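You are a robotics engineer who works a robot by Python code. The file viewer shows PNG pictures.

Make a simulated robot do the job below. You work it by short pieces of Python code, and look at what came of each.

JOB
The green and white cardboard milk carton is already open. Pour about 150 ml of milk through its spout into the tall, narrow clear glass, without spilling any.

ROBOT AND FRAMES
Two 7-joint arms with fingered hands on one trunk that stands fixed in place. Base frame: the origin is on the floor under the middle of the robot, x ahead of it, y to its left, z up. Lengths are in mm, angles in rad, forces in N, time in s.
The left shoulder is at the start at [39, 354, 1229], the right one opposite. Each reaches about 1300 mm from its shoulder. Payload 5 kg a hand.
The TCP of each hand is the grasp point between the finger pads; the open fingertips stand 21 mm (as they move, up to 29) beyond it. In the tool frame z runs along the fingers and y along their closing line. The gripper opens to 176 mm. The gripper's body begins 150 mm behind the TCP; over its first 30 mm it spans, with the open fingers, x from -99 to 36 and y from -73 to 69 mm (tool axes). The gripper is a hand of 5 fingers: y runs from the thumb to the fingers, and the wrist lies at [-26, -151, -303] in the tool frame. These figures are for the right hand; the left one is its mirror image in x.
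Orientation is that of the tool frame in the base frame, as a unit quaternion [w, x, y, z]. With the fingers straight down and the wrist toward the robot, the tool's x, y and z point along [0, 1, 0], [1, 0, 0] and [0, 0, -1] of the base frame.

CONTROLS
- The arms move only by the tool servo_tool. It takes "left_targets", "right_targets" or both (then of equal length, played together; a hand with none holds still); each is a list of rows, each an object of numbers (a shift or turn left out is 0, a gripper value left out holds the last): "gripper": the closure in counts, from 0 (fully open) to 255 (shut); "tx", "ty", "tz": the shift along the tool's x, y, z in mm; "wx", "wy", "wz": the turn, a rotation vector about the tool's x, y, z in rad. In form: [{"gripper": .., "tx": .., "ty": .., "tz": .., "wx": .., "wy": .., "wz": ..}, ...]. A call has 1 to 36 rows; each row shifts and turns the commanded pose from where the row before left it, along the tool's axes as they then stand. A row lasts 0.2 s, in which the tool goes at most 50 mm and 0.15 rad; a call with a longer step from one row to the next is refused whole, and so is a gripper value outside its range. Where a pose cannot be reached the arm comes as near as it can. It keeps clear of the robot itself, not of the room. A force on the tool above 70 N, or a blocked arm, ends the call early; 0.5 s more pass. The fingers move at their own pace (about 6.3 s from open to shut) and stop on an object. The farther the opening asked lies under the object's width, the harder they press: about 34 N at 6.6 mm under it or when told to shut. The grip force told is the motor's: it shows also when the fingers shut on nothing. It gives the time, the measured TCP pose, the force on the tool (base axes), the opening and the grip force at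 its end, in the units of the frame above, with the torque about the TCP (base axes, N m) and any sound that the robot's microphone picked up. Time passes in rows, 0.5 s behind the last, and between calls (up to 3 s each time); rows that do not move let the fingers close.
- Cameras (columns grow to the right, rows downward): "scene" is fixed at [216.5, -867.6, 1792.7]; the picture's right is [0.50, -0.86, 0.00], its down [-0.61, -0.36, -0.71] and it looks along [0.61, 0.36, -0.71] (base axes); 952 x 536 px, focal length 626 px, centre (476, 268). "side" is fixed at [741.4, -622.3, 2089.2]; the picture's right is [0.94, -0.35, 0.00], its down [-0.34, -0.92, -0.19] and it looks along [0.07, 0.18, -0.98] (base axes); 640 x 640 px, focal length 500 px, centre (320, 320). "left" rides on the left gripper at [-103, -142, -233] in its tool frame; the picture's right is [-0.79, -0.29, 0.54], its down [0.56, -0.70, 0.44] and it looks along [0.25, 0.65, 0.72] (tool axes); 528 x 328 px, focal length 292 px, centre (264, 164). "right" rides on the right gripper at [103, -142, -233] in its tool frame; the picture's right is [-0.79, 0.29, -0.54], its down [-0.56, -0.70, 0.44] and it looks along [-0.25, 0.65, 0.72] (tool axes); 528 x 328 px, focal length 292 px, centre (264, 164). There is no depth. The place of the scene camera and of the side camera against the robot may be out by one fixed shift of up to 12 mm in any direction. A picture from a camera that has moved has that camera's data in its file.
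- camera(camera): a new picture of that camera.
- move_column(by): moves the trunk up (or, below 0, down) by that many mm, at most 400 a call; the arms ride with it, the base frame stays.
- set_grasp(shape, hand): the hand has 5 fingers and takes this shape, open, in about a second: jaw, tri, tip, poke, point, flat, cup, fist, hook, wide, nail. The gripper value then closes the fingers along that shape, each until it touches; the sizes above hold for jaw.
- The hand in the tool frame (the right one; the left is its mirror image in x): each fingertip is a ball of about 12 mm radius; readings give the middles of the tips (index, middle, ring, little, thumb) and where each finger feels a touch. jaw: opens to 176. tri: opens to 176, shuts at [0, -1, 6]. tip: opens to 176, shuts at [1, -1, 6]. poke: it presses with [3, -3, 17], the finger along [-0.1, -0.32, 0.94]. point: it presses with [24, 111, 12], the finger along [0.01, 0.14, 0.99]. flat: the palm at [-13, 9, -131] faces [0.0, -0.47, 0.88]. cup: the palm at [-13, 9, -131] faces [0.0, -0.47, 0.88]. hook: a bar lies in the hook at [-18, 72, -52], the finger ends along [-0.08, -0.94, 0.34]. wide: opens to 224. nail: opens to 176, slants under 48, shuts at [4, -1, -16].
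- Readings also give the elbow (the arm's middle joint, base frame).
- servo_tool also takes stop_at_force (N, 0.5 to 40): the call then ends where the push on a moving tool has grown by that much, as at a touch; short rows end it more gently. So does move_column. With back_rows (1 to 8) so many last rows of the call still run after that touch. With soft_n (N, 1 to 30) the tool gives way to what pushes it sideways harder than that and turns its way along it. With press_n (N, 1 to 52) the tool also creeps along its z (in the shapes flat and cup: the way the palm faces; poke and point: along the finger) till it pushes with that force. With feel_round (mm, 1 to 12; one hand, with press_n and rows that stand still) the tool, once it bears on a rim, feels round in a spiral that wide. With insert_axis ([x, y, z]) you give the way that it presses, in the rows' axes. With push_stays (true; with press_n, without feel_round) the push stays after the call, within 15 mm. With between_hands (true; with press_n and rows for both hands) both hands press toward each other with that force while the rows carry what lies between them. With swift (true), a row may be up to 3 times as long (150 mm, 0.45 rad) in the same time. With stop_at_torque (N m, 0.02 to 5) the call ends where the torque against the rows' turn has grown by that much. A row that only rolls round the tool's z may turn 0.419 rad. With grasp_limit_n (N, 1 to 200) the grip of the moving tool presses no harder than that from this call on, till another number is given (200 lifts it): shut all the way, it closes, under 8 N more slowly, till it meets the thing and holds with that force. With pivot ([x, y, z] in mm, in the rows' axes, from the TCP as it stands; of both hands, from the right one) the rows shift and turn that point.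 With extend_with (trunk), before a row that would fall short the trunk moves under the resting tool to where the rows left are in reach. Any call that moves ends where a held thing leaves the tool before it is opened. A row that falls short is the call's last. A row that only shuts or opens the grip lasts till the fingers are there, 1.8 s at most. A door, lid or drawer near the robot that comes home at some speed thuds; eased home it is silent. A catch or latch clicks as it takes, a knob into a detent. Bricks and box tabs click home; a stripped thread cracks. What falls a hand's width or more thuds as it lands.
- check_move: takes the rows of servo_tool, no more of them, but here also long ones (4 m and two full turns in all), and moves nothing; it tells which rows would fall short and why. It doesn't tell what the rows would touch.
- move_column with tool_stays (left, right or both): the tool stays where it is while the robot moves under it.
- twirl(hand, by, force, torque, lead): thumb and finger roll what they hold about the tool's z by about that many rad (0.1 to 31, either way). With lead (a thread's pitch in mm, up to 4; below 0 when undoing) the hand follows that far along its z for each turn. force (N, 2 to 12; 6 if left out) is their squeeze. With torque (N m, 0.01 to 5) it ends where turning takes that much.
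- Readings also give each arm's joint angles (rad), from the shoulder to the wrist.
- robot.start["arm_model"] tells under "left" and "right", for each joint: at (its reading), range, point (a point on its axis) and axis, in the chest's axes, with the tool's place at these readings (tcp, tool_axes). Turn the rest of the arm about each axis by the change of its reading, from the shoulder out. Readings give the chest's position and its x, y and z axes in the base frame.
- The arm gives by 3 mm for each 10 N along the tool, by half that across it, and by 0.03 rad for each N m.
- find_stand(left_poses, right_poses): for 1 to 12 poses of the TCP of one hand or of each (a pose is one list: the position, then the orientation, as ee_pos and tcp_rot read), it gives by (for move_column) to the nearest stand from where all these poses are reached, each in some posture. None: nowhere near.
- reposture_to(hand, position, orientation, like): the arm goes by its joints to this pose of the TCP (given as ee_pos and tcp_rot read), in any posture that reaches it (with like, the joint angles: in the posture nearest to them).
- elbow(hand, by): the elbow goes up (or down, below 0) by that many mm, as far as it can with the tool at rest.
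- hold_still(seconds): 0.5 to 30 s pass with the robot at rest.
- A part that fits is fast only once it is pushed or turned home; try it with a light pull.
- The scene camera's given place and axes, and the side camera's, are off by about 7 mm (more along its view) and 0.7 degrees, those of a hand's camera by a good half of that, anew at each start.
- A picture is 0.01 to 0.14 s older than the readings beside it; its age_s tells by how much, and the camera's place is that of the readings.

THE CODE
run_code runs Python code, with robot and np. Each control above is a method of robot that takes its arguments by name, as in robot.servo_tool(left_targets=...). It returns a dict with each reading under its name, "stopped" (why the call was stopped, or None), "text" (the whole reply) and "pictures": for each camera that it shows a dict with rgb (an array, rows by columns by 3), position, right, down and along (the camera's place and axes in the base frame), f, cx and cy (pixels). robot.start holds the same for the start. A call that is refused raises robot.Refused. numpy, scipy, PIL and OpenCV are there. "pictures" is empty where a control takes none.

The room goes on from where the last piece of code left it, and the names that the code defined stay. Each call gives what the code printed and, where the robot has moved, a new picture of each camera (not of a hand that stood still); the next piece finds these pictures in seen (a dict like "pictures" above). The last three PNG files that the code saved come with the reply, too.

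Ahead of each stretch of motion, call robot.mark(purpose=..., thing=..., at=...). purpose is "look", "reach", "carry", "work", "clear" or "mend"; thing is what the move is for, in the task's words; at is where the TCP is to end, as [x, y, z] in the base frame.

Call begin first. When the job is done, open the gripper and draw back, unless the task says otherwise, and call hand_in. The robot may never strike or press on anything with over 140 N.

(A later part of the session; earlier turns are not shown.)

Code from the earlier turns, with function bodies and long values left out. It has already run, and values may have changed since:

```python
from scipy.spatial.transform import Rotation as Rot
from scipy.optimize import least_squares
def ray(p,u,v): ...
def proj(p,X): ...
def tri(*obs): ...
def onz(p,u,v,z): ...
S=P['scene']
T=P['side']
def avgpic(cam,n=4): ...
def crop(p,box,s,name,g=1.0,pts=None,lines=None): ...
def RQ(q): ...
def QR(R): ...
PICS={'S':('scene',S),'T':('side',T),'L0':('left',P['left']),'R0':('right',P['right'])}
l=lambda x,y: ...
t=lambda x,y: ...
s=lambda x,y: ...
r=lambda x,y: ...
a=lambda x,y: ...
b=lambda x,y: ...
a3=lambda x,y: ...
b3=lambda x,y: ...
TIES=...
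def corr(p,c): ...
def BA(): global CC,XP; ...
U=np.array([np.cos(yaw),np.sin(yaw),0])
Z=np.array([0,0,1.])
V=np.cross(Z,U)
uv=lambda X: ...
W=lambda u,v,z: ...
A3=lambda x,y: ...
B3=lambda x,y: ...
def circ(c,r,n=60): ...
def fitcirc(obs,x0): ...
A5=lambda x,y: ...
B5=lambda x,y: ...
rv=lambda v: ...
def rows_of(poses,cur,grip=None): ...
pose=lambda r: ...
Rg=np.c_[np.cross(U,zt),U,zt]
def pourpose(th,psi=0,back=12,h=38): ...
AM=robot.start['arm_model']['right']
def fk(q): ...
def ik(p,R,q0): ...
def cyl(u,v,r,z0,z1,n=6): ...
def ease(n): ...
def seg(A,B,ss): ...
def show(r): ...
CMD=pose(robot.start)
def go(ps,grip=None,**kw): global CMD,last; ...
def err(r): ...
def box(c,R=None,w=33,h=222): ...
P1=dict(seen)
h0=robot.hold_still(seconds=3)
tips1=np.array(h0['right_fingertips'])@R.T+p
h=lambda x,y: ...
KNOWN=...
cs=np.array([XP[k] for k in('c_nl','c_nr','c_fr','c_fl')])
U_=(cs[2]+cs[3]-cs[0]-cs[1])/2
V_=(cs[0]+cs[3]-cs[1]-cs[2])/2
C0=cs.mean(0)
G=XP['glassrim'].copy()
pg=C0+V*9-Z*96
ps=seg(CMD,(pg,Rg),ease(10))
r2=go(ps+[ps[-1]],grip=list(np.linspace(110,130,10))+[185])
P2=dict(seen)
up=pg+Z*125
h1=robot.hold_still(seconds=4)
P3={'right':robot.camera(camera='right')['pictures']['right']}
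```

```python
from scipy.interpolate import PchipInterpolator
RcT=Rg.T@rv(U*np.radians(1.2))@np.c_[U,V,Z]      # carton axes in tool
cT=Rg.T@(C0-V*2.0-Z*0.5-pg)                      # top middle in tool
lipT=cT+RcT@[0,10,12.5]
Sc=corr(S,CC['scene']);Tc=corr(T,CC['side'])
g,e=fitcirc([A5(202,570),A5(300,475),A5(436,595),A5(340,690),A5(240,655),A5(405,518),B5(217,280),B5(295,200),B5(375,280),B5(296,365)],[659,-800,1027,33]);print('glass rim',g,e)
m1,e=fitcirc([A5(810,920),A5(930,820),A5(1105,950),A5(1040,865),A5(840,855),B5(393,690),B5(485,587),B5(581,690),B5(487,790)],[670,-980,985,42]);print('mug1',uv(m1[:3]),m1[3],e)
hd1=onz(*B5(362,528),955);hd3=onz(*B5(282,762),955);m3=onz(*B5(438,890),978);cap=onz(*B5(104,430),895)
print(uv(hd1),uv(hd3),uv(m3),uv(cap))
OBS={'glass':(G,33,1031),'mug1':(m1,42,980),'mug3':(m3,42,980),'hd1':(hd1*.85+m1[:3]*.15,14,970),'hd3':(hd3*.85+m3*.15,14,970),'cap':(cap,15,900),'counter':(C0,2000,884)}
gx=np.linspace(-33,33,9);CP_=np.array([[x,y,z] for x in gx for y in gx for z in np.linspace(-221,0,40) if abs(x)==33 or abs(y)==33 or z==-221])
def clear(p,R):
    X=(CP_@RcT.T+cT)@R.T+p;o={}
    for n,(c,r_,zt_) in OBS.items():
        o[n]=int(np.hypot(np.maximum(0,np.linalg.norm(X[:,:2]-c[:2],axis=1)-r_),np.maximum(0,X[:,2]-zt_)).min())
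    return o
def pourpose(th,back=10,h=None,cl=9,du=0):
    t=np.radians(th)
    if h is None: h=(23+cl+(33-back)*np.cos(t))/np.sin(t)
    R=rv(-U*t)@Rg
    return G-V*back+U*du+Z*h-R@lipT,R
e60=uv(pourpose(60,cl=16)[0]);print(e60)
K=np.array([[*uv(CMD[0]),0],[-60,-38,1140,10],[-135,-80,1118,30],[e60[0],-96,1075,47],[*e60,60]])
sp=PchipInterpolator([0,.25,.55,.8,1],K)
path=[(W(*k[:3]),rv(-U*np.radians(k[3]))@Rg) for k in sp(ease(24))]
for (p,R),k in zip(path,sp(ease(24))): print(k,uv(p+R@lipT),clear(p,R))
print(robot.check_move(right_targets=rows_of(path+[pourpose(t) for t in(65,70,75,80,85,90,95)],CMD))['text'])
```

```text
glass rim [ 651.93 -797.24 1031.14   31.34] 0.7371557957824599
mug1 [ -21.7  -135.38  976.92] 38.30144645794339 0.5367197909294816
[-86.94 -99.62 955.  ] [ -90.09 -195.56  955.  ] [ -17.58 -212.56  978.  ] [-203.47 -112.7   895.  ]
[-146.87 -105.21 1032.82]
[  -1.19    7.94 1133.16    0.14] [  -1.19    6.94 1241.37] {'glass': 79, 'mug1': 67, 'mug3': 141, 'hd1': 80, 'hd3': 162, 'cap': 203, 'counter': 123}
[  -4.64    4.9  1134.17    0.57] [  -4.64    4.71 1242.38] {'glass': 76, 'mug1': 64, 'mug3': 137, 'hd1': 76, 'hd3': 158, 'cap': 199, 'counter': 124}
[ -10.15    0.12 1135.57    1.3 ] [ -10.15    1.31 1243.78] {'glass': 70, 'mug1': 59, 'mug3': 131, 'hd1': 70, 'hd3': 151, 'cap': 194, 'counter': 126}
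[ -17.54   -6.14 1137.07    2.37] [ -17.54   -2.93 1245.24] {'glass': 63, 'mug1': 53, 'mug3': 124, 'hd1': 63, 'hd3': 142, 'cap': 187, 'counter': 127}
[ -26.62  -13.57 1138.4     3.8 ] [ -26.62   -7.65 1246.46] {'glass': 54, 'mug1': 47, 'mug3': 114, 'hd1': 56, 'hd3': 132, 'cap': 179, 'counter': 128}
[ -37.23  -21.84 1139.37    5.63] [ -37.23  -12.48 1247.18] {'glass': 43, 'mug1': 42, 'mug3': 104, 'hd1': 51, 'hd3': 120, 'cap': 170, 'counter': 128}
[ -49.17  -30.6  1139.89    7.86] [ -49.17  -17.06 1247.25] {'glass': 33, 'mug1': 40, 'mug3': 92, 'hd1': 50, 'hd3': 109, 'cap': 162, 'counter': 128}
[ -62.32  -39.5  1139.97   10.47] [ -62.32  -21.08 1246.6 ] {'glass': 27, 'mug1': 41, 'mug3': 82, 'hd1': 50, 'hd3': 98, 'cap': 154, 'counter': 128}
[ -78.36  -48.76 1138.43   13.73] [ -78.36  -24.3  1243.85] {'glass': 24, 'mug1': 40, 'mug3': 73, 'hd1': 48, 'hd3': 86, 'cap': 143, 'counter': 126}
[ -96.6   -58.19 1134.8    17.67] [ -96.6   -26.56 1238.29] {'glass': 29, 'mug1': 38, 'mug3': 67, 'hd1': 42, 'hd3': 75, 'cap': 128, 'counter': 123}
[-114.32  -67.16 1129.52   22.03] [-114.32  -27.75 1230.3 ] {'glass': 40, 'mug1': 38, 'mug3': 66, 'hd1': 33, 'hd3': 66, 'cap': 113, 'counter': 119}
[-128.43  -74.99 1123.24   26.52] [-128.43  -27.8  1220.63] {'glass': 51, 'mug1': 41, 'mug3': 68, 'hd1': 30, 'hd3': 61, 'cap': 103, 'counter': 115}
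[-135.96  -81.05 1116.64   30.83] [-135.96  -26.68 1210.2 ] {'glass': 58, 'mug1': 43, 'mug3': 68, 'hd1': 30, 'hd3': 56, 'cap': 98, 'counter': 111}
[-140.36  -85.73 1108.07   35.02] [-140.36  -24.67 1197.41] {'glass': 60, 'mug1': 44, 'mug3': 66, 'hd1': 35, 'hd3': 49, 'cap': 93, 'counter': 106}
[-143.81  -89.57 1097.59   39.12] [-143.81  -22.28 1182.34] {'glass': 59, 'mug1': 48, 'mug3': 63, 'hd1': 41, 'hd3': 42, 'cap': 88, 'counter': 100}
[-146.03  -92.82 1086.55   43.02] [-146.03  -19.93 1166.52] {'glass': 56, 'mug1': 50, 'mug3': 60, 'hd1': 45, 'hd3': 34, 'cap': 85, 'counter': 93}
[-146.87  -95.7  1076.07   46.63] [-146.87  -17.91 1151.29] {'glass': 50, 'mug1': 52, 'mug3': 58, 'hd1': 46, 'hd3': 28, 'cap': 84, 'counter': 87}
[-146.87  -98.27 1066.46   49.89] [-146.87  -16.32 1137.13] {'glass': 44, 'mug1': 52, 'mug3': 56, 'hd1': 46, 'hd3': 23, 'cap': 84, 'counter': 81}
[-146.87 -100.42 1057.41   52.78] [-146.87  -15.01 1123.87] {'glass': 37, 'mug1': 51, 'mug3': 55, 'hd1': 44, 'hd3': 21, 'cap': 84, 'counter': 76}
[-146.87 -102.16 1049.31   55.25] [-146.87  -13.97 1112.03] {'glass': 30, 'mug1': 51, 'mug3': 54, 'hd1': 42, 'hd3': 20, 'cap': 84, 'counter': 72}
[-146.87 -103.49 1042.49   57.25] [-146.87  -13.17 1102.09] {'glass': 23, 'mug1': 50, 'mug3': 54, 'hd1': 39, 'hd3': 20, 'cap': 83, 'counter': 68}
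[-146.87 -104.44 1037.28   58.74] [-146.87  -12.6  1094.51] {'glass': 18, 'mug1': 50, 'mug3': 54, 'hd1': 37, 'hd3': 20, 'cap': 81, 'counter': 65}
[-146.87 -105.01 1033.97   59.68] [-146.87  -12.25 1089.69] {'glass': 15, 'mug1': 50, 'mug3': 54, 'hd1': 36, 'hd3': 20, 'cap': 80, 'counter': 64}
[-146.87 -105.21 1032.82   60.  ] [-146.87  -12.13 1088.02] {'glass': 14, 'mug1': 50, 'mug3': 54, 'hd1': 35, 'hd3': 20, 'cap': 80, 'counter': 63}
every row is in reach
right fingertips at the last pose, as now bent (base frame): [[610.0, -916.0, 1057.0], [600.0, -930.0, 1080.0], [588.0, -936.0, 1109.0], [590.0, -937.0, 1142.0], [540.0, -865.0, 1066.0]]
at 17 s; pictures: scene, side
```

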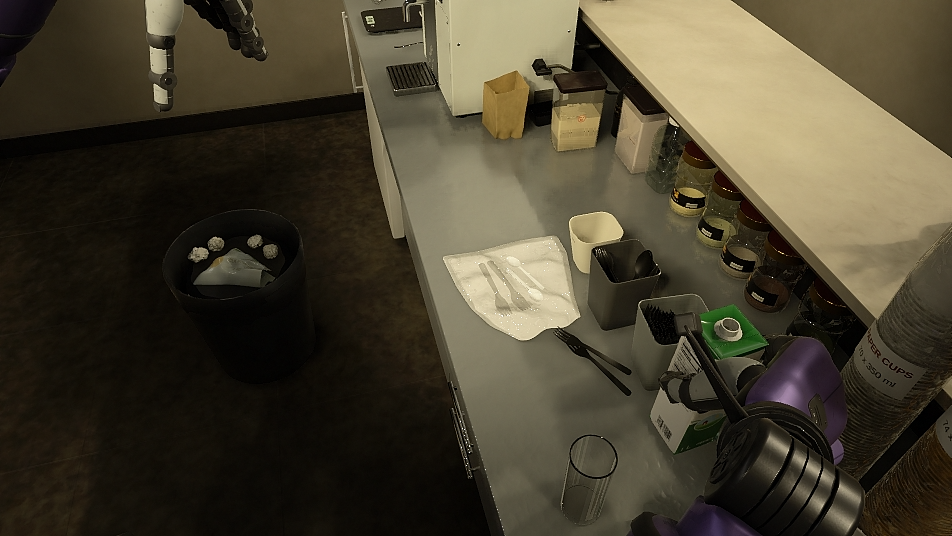

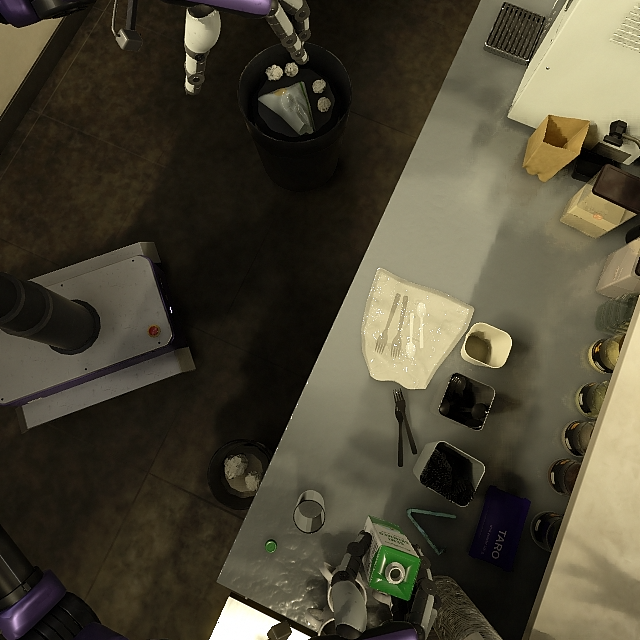

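```python
robot.mark(purpose='carry',thing='milk carton',at=path[-1][0].tolist())
r4=go(path);show(r4);err(r4)
def cam(n='right'): return robot.camera(camera=n)['pictures'][n]
def cbox(p,R): return box(p+R@cT,R@RcT,32.6,220)
P4=cam()
crop(corr(P4,CC['right']),(60,80,340,260),5,'a.png',.7,lines=cbox(*CMD)[:1]+[circ(g[:3],31.3),circ([*g[:2],884],30.5)])
crop(P4,(170,100,330,240),8,'b.png',.7)
```

```text
{'stopped': None, 'clock': 23.4, 'right_ee_pos': [586.7, -877.4, 1035.2], 'right_tcp_rot': [0.066, 0.892, 0.425, -0.142], 'right_force': [0.4, 0.4, -6.6], 'right_torque': [0.12, -0.06, -0.03], 'right_width': 56.5, 'right_gripper_force': 34.0, 'right_shape': 'jaw', 'right_fingertips': [[11.0, 39.0, 6.8], [-18.4, 42.2, 7.0], [-48.1, 33.5, 0.4], [-75.0, 40.5, -20.5], [1.3, -42.8, 4.7]], 'right_touch': [[4.8, 31.9, 6.8], [-18.6, 33.0, 7.0], [-40.1, 28.6, -1.1], None, [-0.2, -33.0, 4.8]], 'right_joint angles': [0.073, 1.459, 0.323, 1.955, 0.871, -1.731, 0.764], 'right_elbow': [73.3, -854.5, 1185.4], "right joints allow a turn about the tool's z of": [2.618, -3.316], 'trunk travel left (down, up)': [-388.0, 413.0], 'chest position': [37.0, -0.7, 1231.0], 'chest axes': [[0.9959, 0.0001, -0.0906], [0.0, 1.0, 0.0004], [0.0906, -0.0004, 0.9959]]}
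err [-0.28  0.41  2.38] [ 0.1   0.14 -0.08]
at 23 s; pictures: scene, right, side, a.png, b.png
```

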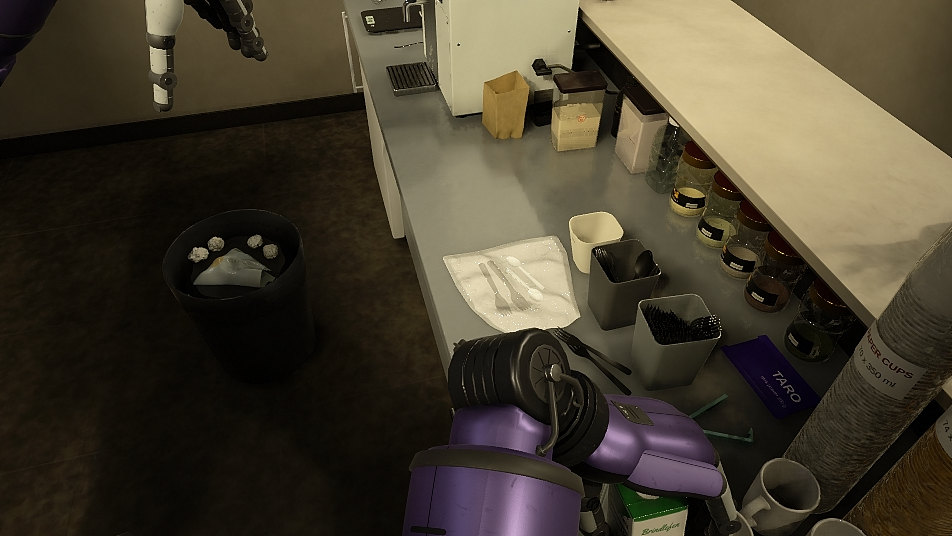

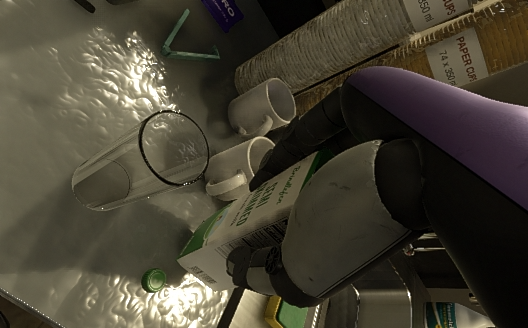

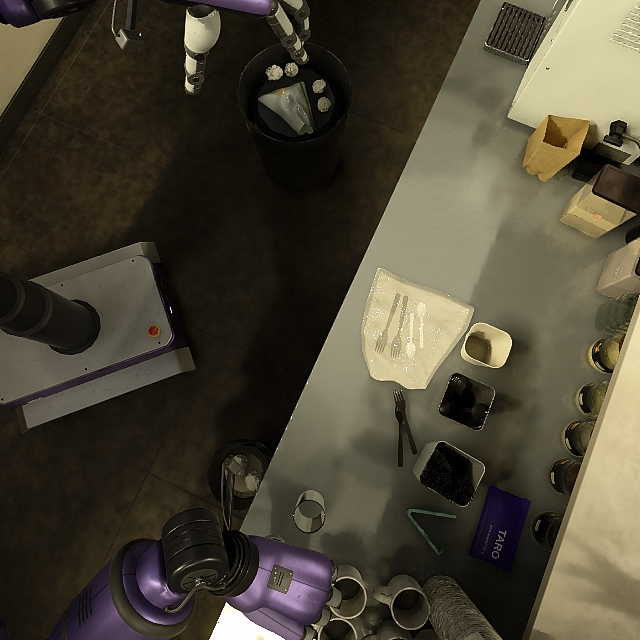

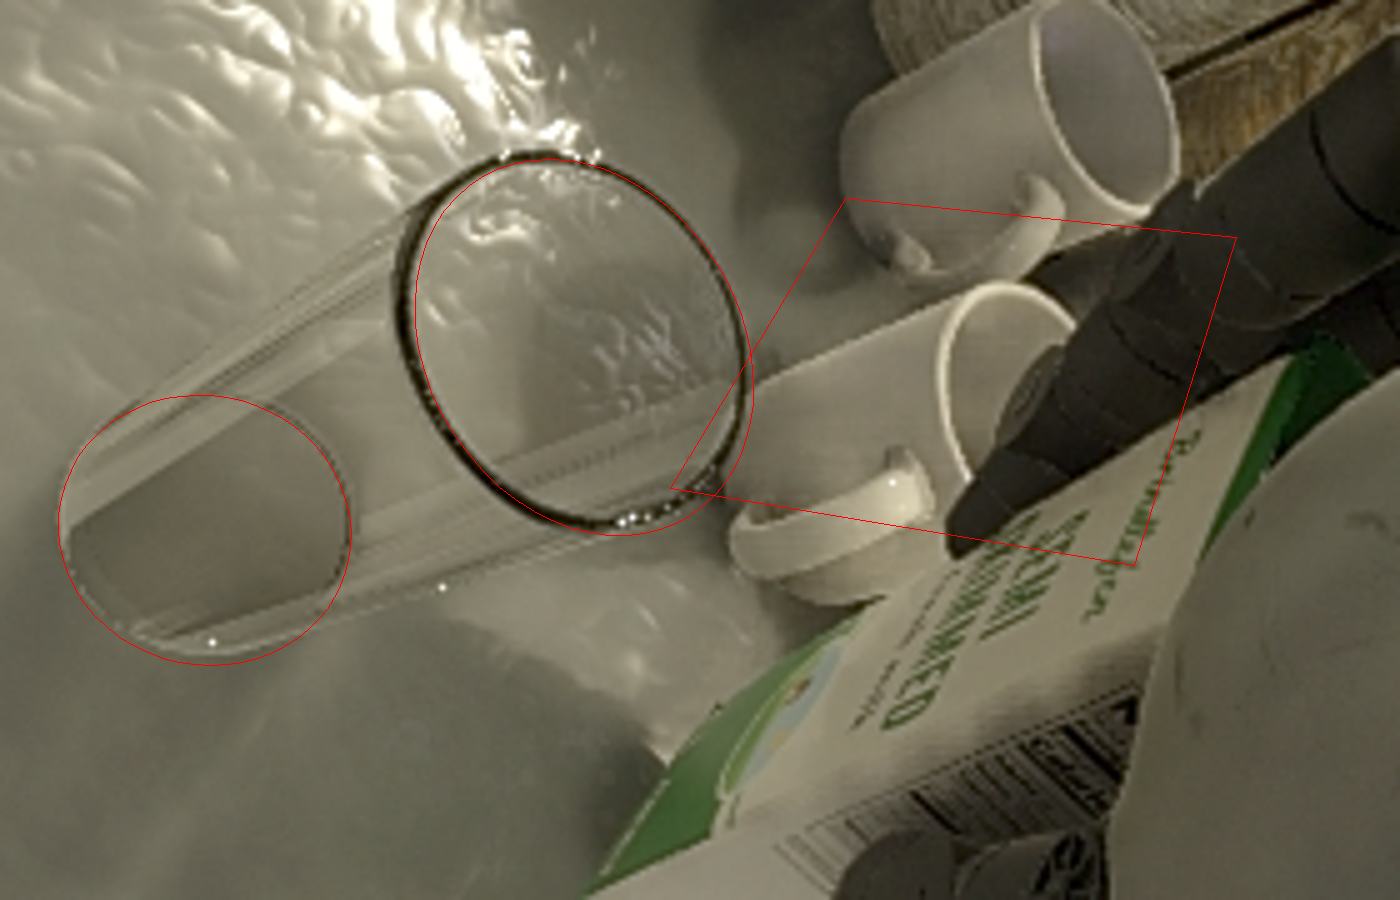

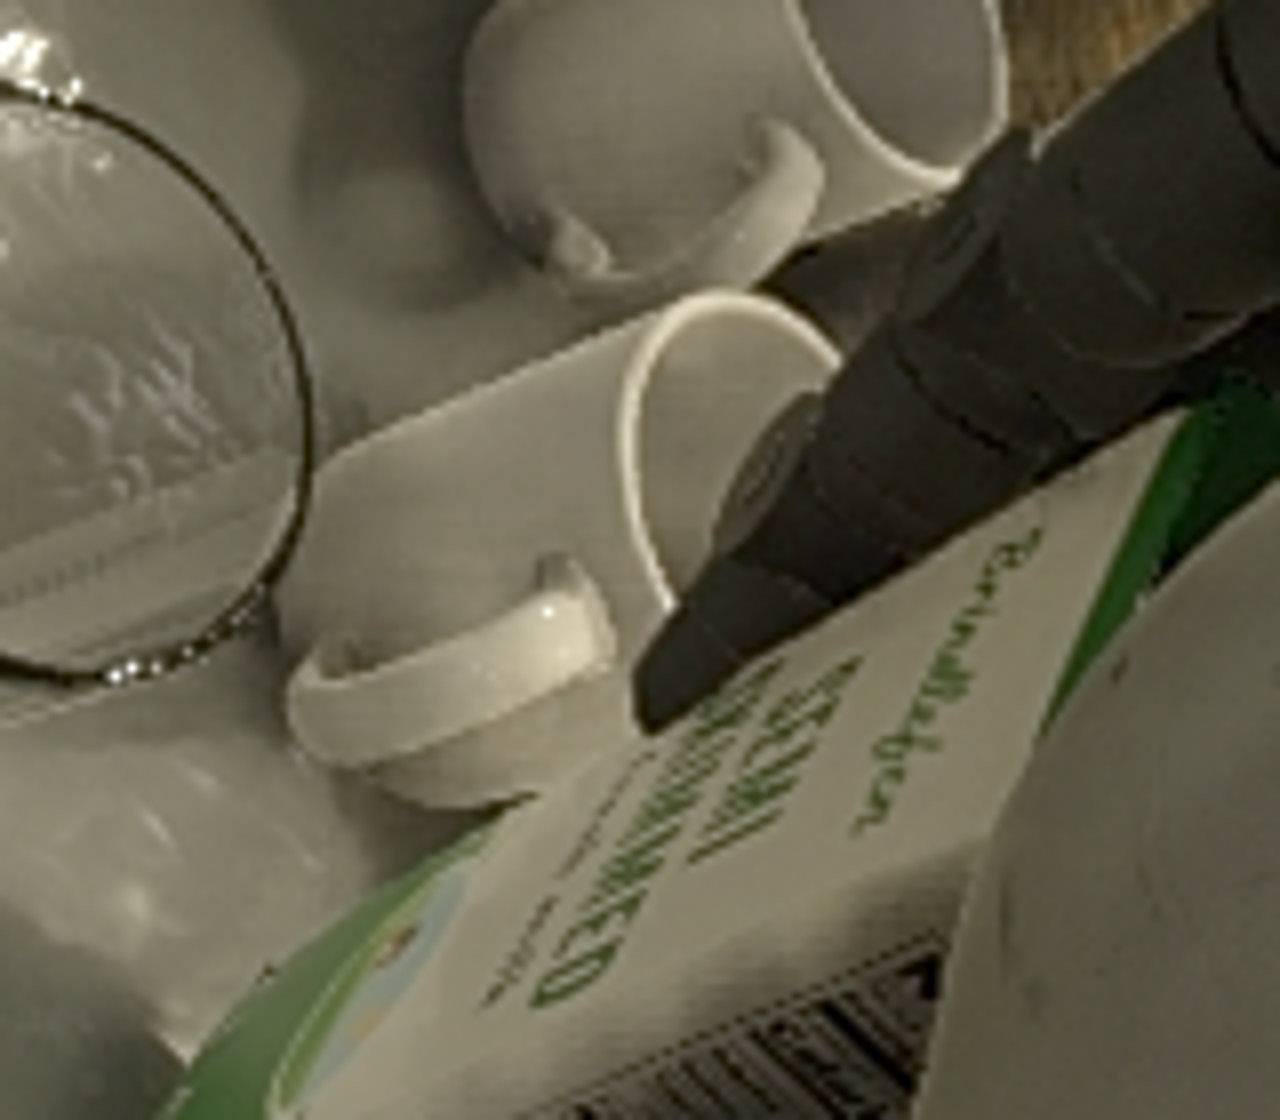

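```python
P4=dict(seen)
crop(P4['right'],(160,120,360,320),7,'a.png',.6)
crop(P4['scene'],(560,456,760,536),8,'b.png',.55)
```

```text
at 23 s; pictures: a.png, b.png
```

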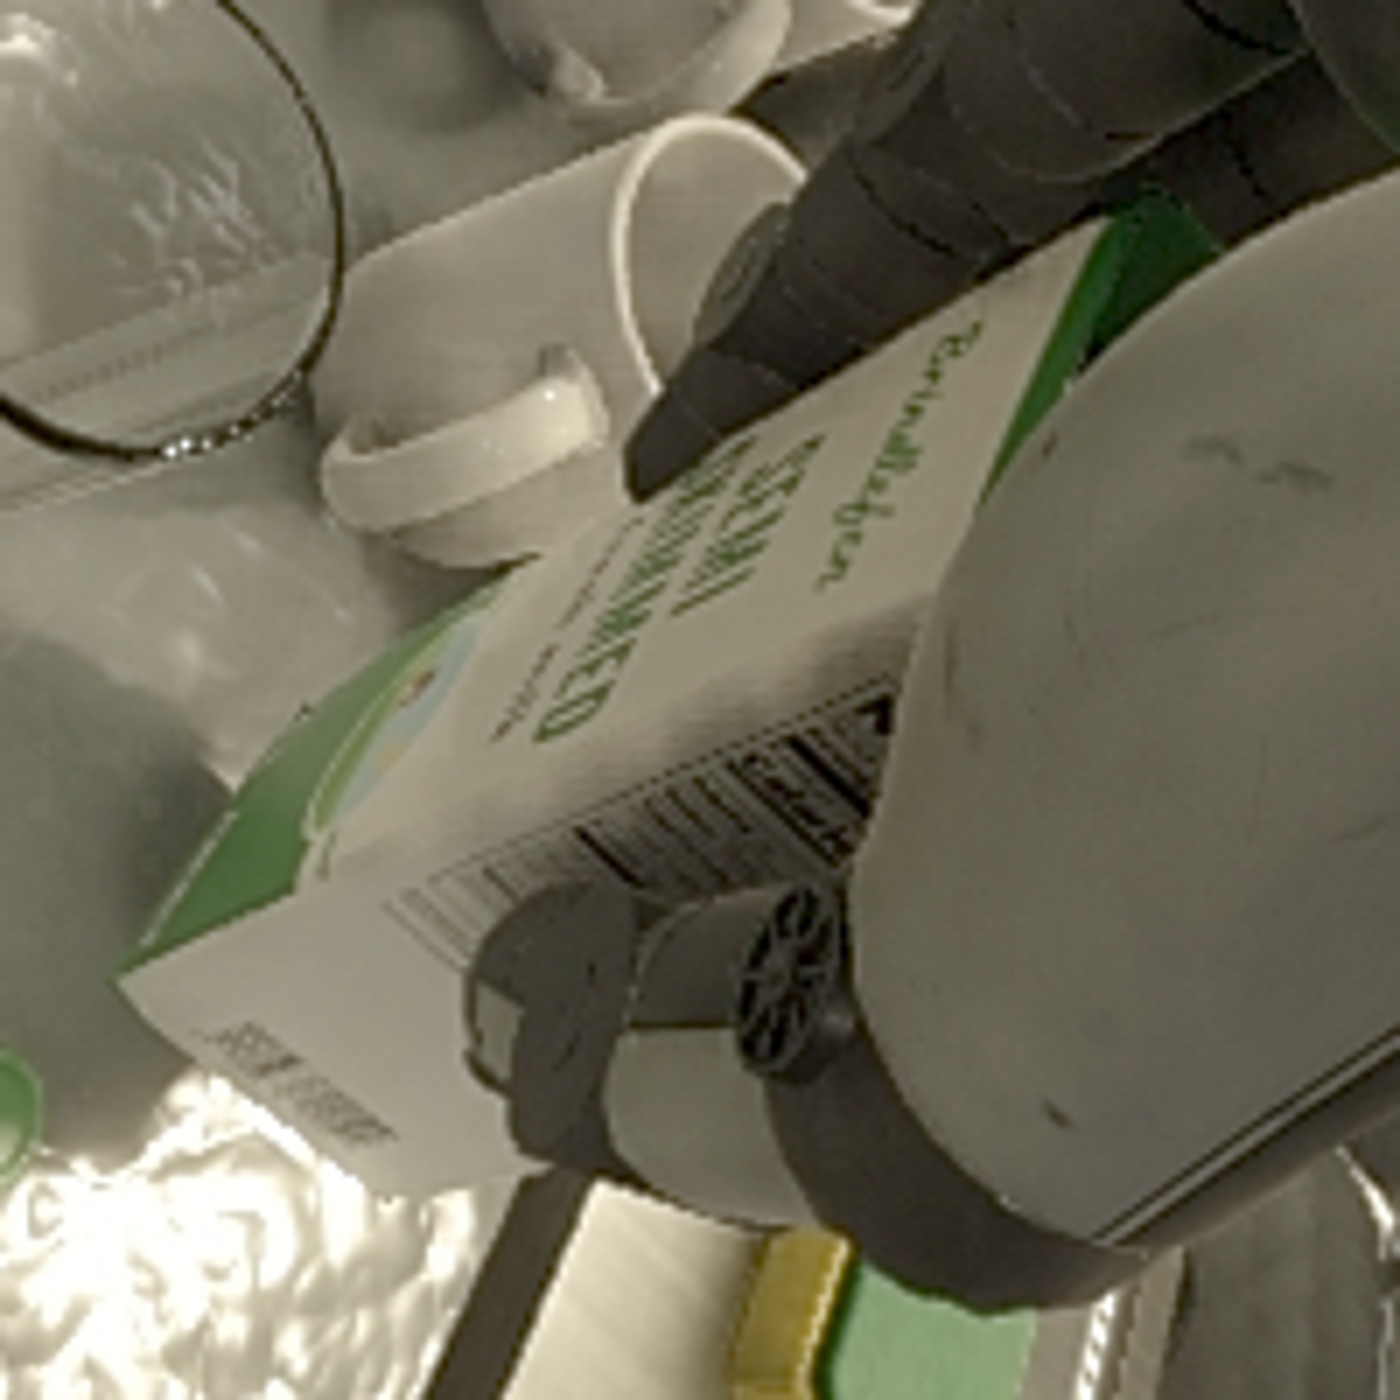

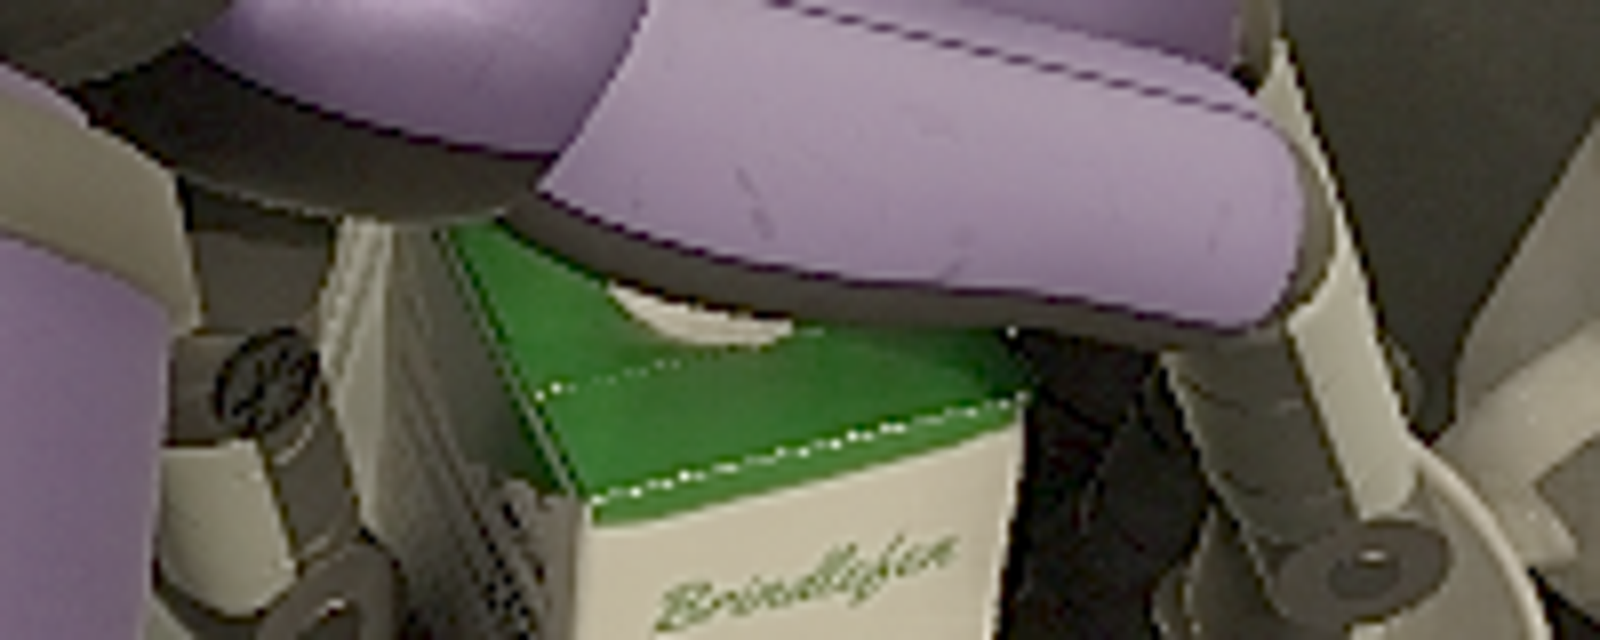

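```python
H4=corr(P4['right'],CC['right']);S4=corr(P4['scene'],CC['scene'])
B0=np.c_[U,V,Z]
def fitcarton(obs,c0,R0):
    def f(x):
        R=rv(x[3:])@R0
        return np.concatenate([proj(p,c0+x[:3]+R@np.array(m,float))-[u,v] for m,p,u,v in obs])
    o=least_squares(f,np.zeros(6),x_scale=[1,1,1,.01,.01,.01]);print('res',o.fun)
    return c0+o.x[:3],rv(o.x[3:])@R0
hh=lambda x,y:(H4,160+x/7,120+y/7);ss=lambda x,y:(S4,560+x/8,456+y/8)
obs=[((-32.5,32.5,-220),*hh(110,980)),((33,32.5,0),*hh(1150,185)),((-32.5,-32.5,-220),*hh(392,1203)),((32.5,32.5,-220),*hh(300,708)),((-33,-32.5,0),*ss(585,500)),((33,-32.5,0),*ss(1037,393))]
c4,R4=fitcarton(obs,CMD[0]+Z*95,B0)
print(uv(c4),np.degrees(Rot.from_matrix(B0.T@R4).as_rotvec()))
p,R=pose(r4)
print('top in tool',R.T@(c4-p),'\n',R.T@R4)
for t_,f_ in zip(r4['right_touch'],r4['right_fingertips']):
    if t_: print(R4.T@(p+R@t_-c4),R4.T@(p+R@f_-c4))
p,R=pose(r2)
for t_,f_ in zip(r2['right_touch'],r2['right_fingertips']):
    if t_: print('first',B0.T@(p+R@t_-C0),B0.T@(p+R@f_-C0))
crop(H4,(160,120,360,320),6,'a.png',.6,lines=box(c4,R4,32.6,220))
print(uv(c4+R4@[0,0,-220]))
```

```text
res [-0.42  0.55 -0.21  0.22 -0.48  0.49  1.02 -1.07  0.14  0.21  0.24 -0.48]
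[-144.2   -99.03 1123.18] [-14.1   -0.26  -8.1 ]
top in tool [-21.46   2.89 -85.54] 
 [[-0.14  0.99 -0.07]
 [ 0.99  0.14  0.01]
 [ 0.02 -0.07 -1.  ]]
[ 26.85  23.83 -93.65] [ 33.02  30.94 -94.01]
[ 31.18   0.85 -92.23] [ 40.27   2.33 -92.15]
[ 29.65 -20.47 -82.71] [ 35.64 -27.79 -83.61]
[-36.76   9.96 -91.93] [-46.67  10.09 -92.03]
first [ 31.61  20.08 -94.46] [ 41.61  21.72 -94.4 ]
first [  32.99    0.05 -113.76] [  42.29   -0.04 -113.12]
first [  31.13  -18.86 -128.04] [  38.54  -25.75 -127.33]
first [-34.34  12.64 -99.38] [-44.34  13.2  -99.34]
[-147.   -152.5   909.79]
at 23 s; pictures: a.png
```

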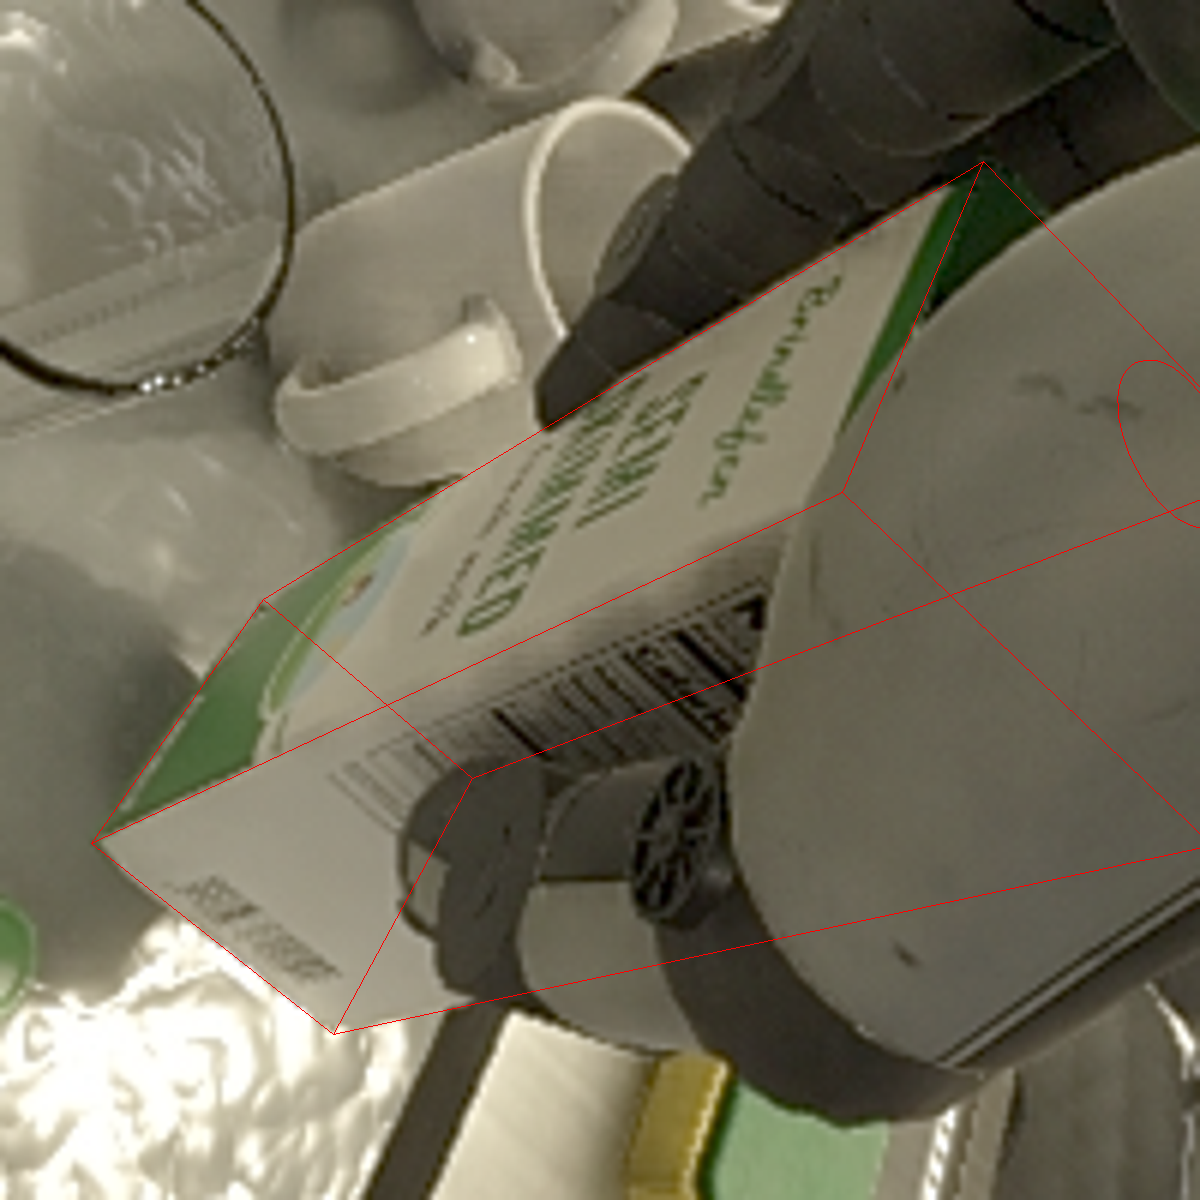

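```python
p0,R0=pose(robot.start)
for n,(x,y,z) in dict(heel=(100,905,-215),edge1=(270,862,-175),edge2=(480,805,-145),edge3=(712,745,-112),prox0=(770,692,-100),prox1=(925,605,-65),mid=(1010,540,-48),tip=(1075,478,-32),idxk=(620,192,-115),idxpip=(880,146,-55)).items():
    print(n,R0.T@(onz(Tc,x/5,410+y/5,p0[2]-z)-p0))
p,R=pose(r4)
def onx(pc,u,v,x):
    o,d=ray(pc,u,v);o=R.T@(o-p);d=R.T@d;return o+d*(x-o[0])/d[0]
print('lit PIP',onx(*ss(1365,570),-90),'MCP corner',onx(*ss(1240,330),-98),'edge',onx(*ss(800,320),-101),onx(*ss(520,200),-101))
AMtcp=AM['tcp']
off=R0.T@(p0-fk(robot.start['right_joint angles'])[0])
AM=dict(AM);AM['tcp']=(np.array(AMtcp)+np.array(AM['tool_axes']).T@off).tolist()
print(fk(r4['right_joint angles'])[0],p)
def gR(phi,psi=0):
    f=np.radians(phi);zt=V*np.cos(f)-Z*np.sin(f);return rv(Z*np.radians(psi))@np.c_[np.cross(U,zt),U,zt]
Rg2=gR(24);RcT=Rg2.T@B0;cT=Rg2.T@(Z*76-V*3);lipT=cT+RcT@[10,0,12.5]
def pourpose(th,psi,back=10,h=None,cl=9,lat=0):
    t=np.radians(th);Rz=rv(Z*np.radians(psi))
    if h is None: h=(23+cl+(33-back)*np.cos(t))/np.sin(t)
    R=Rz@rv(V*t)@B0@RcT.T
    return G+Rz@(-U*back+V*lat)+Z*h-R@lipT,R
for psi in(-15,-30,-45,-65,-90):
    q=np.array(r4['right_joint angles']);print(psi)
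    ps=[(W(-145,-110,1027),gR(24,-8)),(W(-260,-50,1070),gR(24,psi)),pourpose(45,psi,30,90),pourpose(70,psi),pourpose(85,psi),pourpose(98,psi)]
    for p_,R_ in ps:
        q=ik(p_,R_,q);F=fk(q);print(q,'tcp',uv(p_).round(),'elb',uv(F[2][3]).round(),'wr',uv(F[2][5]).round(),round(np.linalg.norm(F[0]-p_),1))
    print(robot.check_move(right_targets=rows_of(ps,CMD))['text'].split('right fingertips')[0])
```

```text
heel [ -77.    -84.78 -215.  ]
edge1 [ -86.13  -69.44 -175.  ]
edge2 [ -95.08  -33.46 -145.  ]
edge3 [-106.29   12.09 -112.  ]
prox0 [-100.5    25.83 -100.  ]
prox1 [-97.88  60.92 -65.  ]
mid [-91.34  84.41 -48.  ]
tip [-82.97 103.77 -32.  ]
idxk [  39.12   30.38 -115.  ]
idxpip [ 29.24  84.33 -55.  ]
lit PIP [-90.    59.89 -66.93] MCP corner [ -98.     27.68 -135.88] edge [-101.    -39.64 -173.13] [-101.    -77.44 -210.25]
[ 582.84 -891.19 1036.14] [ 586.7 -877.4 1035.2]
-15
[ 0.08  0.6   1.12  1.81  1.29 -1.43  0.64] tcp [-145. -110. 1027.] elb [-697. -274.  836.] wr [-354. -378. 1129.] 0.0
[ 0.02  0.44  1.17  2.26  1.15 -1.5   0.95] tcp [-260.  -50. 1070.] elb [-759. -240.  792.] wr [-500. -291. 1172.] 0.0
[ 0.17  0.74  0.9   2.02  1.3  -1.84  1.7 ] tcp [-242.   27. 1064.] elb [-636. -288.  884.] wr [-365. -246. 1257.] 0.0
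[ 0.25  0.81  0.81  1.78  1.49 -1.98  1.95] tcp [-239.   26. 1051.] elb [-601. -287.  914.] wr [-279. -269. 1246.] 0.0
[ 0.27  0.88  0.75  1.64  1.66 -2.01  2.13] tcp [-242.   26. 1066.] elb [-584. -303.  943.] wr [-234. -281. 1244.] 0.0
[ 0.29  0.95  0.67  1.51  1.83 -2.01  2.27] tcp [-239.   26. 1081.] elb [-573. -316.  970.] wr [-195. -292. 1235.] 0.0
every row is in reach

-30
[ 0.08  0.6   1.12  1.81  1.29 -1.43  0.64] tcp [-145. -110. 1027.] elb [-697. -274.  836.] wr [-354. -378. 1129.] 0.0
[ 0.09  0.31  1.11  2.45  0.8  -1.53  1.1 ] tcp [-260.  -50. 1070.] elb [-770. -174.  766.] wr [-555. -220. 1172.] 0.0
[ 0.37  0.53  0.85  2.2   0.93 -2.01  1.83] tcp [-232.   50. 1064.] elb [-618. -170.  839.] wr [-421. -181. 1257.] 0.0
[ 0.32  0.65  0.84  1.98  1.25 -2.01  2.17] tcp [-229.   49. 1051.] elb [-609. -223.  867.] wr [-344. -226. 1246.] 0.0
[ 0.33  0.71  0.83  1.86  1.44 -2.01  2.36] tcp [-231.   50. 1066.] elb [-597. -243.  887.] wr [-303. -249. 1244.] 0.0
[ 0.34  0.75  0.82  1.75  1.59 -2.01  2.52] tcp [-229.   49. 1081.] elb [-587. -250.  901.] wr [-268. -269. 1235.] 0.0
every row is in reach

-45
[ 0.08  0.6   1.12  1.81  1.29 -1.43  0.64] tcp [-145. -110. 1027.] elb [-697. -274.  836.] wr [-354. -378. 1129.] 0.0
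[ 0.17  0.24  0.99  2.51  0.47 -1.55  1.19] tcp [-260.  -50. 1070.] elb [-759. -118.  756.] wr [-560. -165. 1171.] 23.8
[ 0.41  0.45  0.71  2.32  0.62 -2.01  2.02] tcp [-215.   70. 1064.] elb [-621. -126.  825.] wr [-458. -104. 1257.] 0.0
[ 0.37  0.53  0.8   2.15  0.99 -2.01  2.35] tcp [-213.   68. 1051.] elb [-615. -167.  840.] wr [-395. -167. 1246.] 0.0
[ 0.38  0.57  0.83  2.05  1.19 -2.01  2.55] tcp [-215.   70. 1066.] elb [-605. -179.  852.] wr [-362. -200. 1244.] 0.0
[ 0.41  0.58  0.86  1.95  1.33 -2.01  2.7 ] tcp [-213.   68. 1081.] elb [-596. -179.  858.] wr [-333. -229. 1235.] 0.0
right hand would fall short: row 2, 3 (row 2: joint 4 at its end (1 is at the shoulder); short by 9.0 mm and 0.052 rad; another posture of the arm reaches the last pose; with extend_with the robot looks for a place from which the rows are in reach)

-65
[ 0.08  0.6   1.12  1.81  1.29 -1.43  0.64] tcp [-145. -110. 1027.] elb [-697. -274.  836.] wr [-354. -378. 1129.] 0.0
[ 0.6  -0.26  0.77  2.51 -0.5  -1.36  0.97] tcp [-260.  -50. 1070.] elb [-761.  206.  821.] wr [-542.    6. 1176.] 52.0
[ 1.02 -0.32  0.92  2.36 -0.55 -1.82  1.26] tcp [-186.   89. 1064.] elb [-669.  311.  967.] wr [-474.    8. 1257.] 0.0
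[ 1.32 -0.27  1.26  2.28 -0.56 -2.01  1.24] tcp [-185.   87. 1051.] elb [-602.  328. 1083.] wr [-436.  -72. 1246.] 0.0
[ 1.65 -0.22  1.54  2.23 -0.77 -2.01  1.12] tcp [-186.   89. 1066.] elb [-564.  324. 1231.] wr [-417. -115. 1244.] 0.0
[ 1.85 -0.11  1.71  2.17 -0.91 -2.01  1.1 ] tcp [-185.   86. 1081.] elb [-535.  281. 1328.] wr [-399. -151. 1235.] 0.0
right hand would fall short: row 2, 3 (row 2: joint 4 at its end (1 is at the shoulder); short by 35.0 mm and 0.244 rad; another posture of the arm reaches the last pose; with extend_with the robot looks for a place from which the rows are in reach)

-90
[ 0.08  0.6   1.12  1.81  1.29 -1.43  0.64] tcp [-145. -110. 1027.] elb [-697. -274.  836.] wr [-354. -378. 1129.] 0.0
[ 0.33  0.18  0.18  2.47 -1.   -1.82  1.73] tcp [-260.  -50. 1070.] elb [-722.  -21.  764.] wr [-555.  120. 1172.] 0.0
[ 0.73 -0.07  0.39  2.2  -0.72 -1.84  2.12] tcp [-144.   98. 1064.] elb [-662.  181.  853.] wr [-439.  145. 1257.] 0.0
[ 0.81 -0.17  0.66  2.26 -0.44 -1.86  2.22] tcp [-144.   94. 1051.] elb [-667.  225.  881.] wr [-439.   57. 1246.] 0.0
[ 0.9  -0.2   0.82  2.28 -0.28 -1.9   2.28] tcp [-144.   97. 1066.] elb [-653.  250.  912.] wr [-439.   10. 1244.] 0.0
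[ 0.98 -0.21  0.97  2.29 -0.15 -1.95  2.34] tcp [-144.   94. 1081.] elb [-637.  267.  943.] wr [-439.  -31. 1235.] 0.0
right hand would fall short: row 2, 3 (row 2: joint 4 at its end (1 is at the shoulder); short by 51.0 mm and 0.524 rad; another posture of the arm reaches the last pose; with extend_with the robot looks for a place from which the rows are in reach)
at 23 s; pictures: scene, side
```

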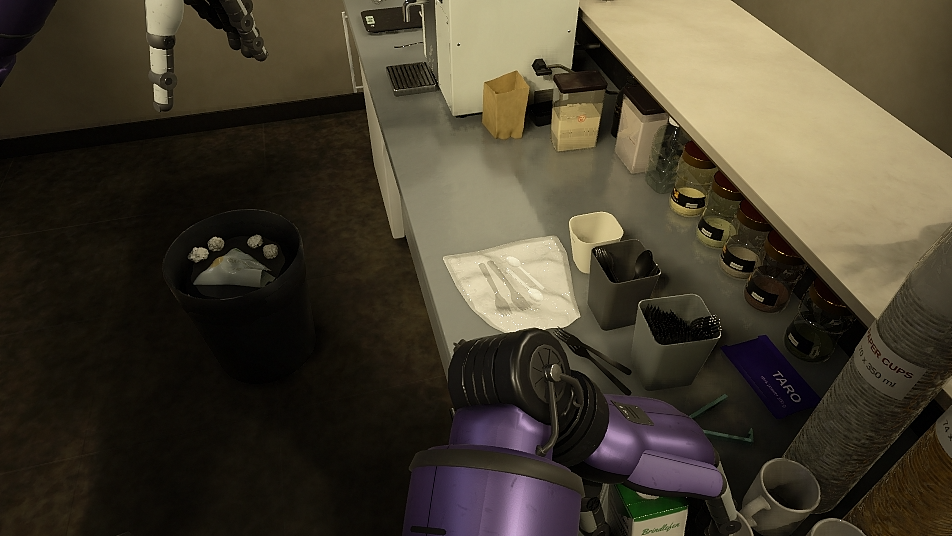

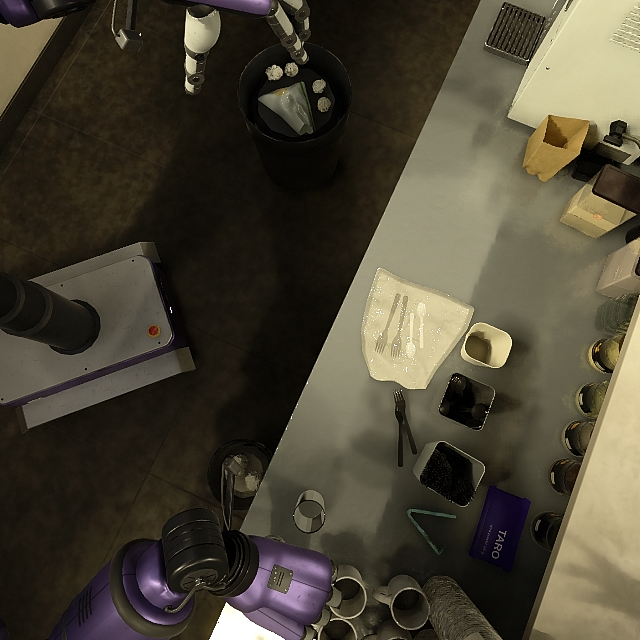

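```python
RcT=CMD[1].T@R4;cT=CMD[1].T@(c4-CMD[0])
PSI=-25;Rset=rv(Z*np.radians(PSI))@B0
def cartonpose(top,Rc): 
    R=Rc@RcT.T;return top-R@cT,R
above=cartonpose(W(-158,-162,1103.5+12),Rset)
ps=seg(CMD,above,ease(9))
for p_,R_ in ps: print(clear(p_,R_))
robot.mark(purpose='mend',thing='milk carton',at=(above[0]-Z*12).tolist())
r5=go(ps);show(r5)
r6=go(seg(CMD,(above[0]-Z*17,above[1]),np.arange(1,9)/8),stop_at_force=4);show(r6);err(r6)
P6=cam()
crop(corr(P6,CC['right']),(100,100,360,328),5,'a.png',.6,lines=box(W(-158,-162,1103.5),Rset,32.6,220))
```

```text
{'glass': 51, 'mug1': 46, 'mug3': 62, 'hd1': 18, 'hd3': 27, 'cap': 13, 'counter': 15}
{'glass': 54, 'mug1': 47, 'mug3': 64, 'hd1': 19, 'hd3': 29, 'cap': 13, 'counter': 14}
{'glass': 59, 'mug1': 47, 'mug3': 67, 'hd1': 21, 'hd3': 32, 'cap': 12, 'counter': 13}
{'glass': 65, 'mug1': 48, 'mug3': 70, 'hd1': 24, 'hd3': 34, 'cap': 12, 'counter': 12}
{'glass': 71, 'mug1': 48, 'mug3': 72, 'hd1': 28, 'hd3': 37, 'cap': 12, 'counter': 11}
{'glass': 76, 'mug1': 49, 'mug3': 73, 'hd1': 33, 'hd3': 38, 'cap': 13, 'counter': 10}
{'glass': 81, 'mug1': 49, 'mug3': 73, 'hd1': 37, 'hd3': 39, 'cap': 13, 'counter': 10}
{'glass': 84, 'mug1': 50, 'mug3': 73, 'hd1': 40, 'hd3': 39, 'cap': 13, 'counter': 10}
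{'glass': 86, 'mug1': 51, 'mug3': 73, 'hd1': 41, 'hd3': 39, 'cap': 14, 'counter': 10}
{'stopped': None, 'clock': 25.7, 'right_ee_pos': [553.4, -906.7, 1028.0], 'right_tcp_rot': [0.019, 0.956, 0.292, -0.031], 'right_force': [-0.2, 0.7, -7.1], 'right_torque': [0.03, -0.1, -0.05], 'right_width': 56.5, 'right_gripper_force': 34.1, 'right_shape': 'jaw', 'right_fingertips': [[11.0, 39.0, 6.8], [-18.4, 42.2, 7.0], [-48.1, 33.5, 0.4], [-75.0, 40.5, -20.5], [0.3, -43.0, 5.2]], 'right_touch': [[4.1, 31.2, 6.7], [-18.3, 33.0, 7.5], [-39.1, 28.5, -1.9], None, [-1.4, -33.1, 5.2]], 'right_joint angles': [0.016, 1.23, 0.59, 1.962, 0.74, -1.869, 0.88], 'right_elbow': [60.2, -831.1, 1079.7], "right joints allow a turn about the tool's z of": [0.349, -1.745], 'trunk travel left (down, up)': [-388.0, 413.0], 'chest position': [36.9, -0.8, 1231.0], 'chest axes': [[0.9959, 0.0001, -0.0905], [0.0, 1.0, 0.0005], [0.0905, -0.0005, 0.9959]]}
{'stopped': "stopped in row 8 (right hand): the force on the tool changed by as much as was asked; the commanded pose now lies on the row's line, as far along as the tool got", 'clock': 28.1, 'right_ee_pos': [552.7, -908.4, 1011.6], 'right_tcp_rot': [0.018, 0.956, 0.291, -0.032], 'right_force': [0.5, 0.0, -5.9], 'right_torque': [0.0, -0.13, -0.05], 'right_width': 56.5, 'right_gripper_force': 34.1, 'right_shape': 'jaw', 'right_fingertips': [[11.0, 39.0, 6.8], [-18.4, 42.2, 7.0], [-48.1, 33.5, 0.4], [-75.0, 40.5, -20.5], [0.3, -43.0, 5.2]], 'right_touch': [[5.7, 31.0, 7.3], [-18.3, 32.5, 6.8], [-40.4, 27.9, -2.2], None, [-1.3, -33.0, 4.8]], 'right_joint angles': [-0.003, 1.208, 0.595, 1.967, 0.719, -1.857, 0.874], 'right_elbow': [57.7, -828.4, 1071.2], "right joints allow a turn about the tool's z of": [0.524, -2.269], 'trunk travel left (down, up)': [-389.0,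 412.0], 'chest position': [37.0, -0.7, 1231.0], 'chest axes': [[0.9959, 0.0001, -0.0906], [0.0, 1.0, 0.0004], [0.0906, -0.0004, 0.9959]], 'stopped in row 8 (right hand)': "the force on the tool changed by as much as was asked; the commanded pose now lies on the row's line, as far along as the tool got"}
err [-2.26 -3.67  2.28] [-0.24  0.05 -0.16]
at 28 s; pictures: scene, right, side, a.png
```

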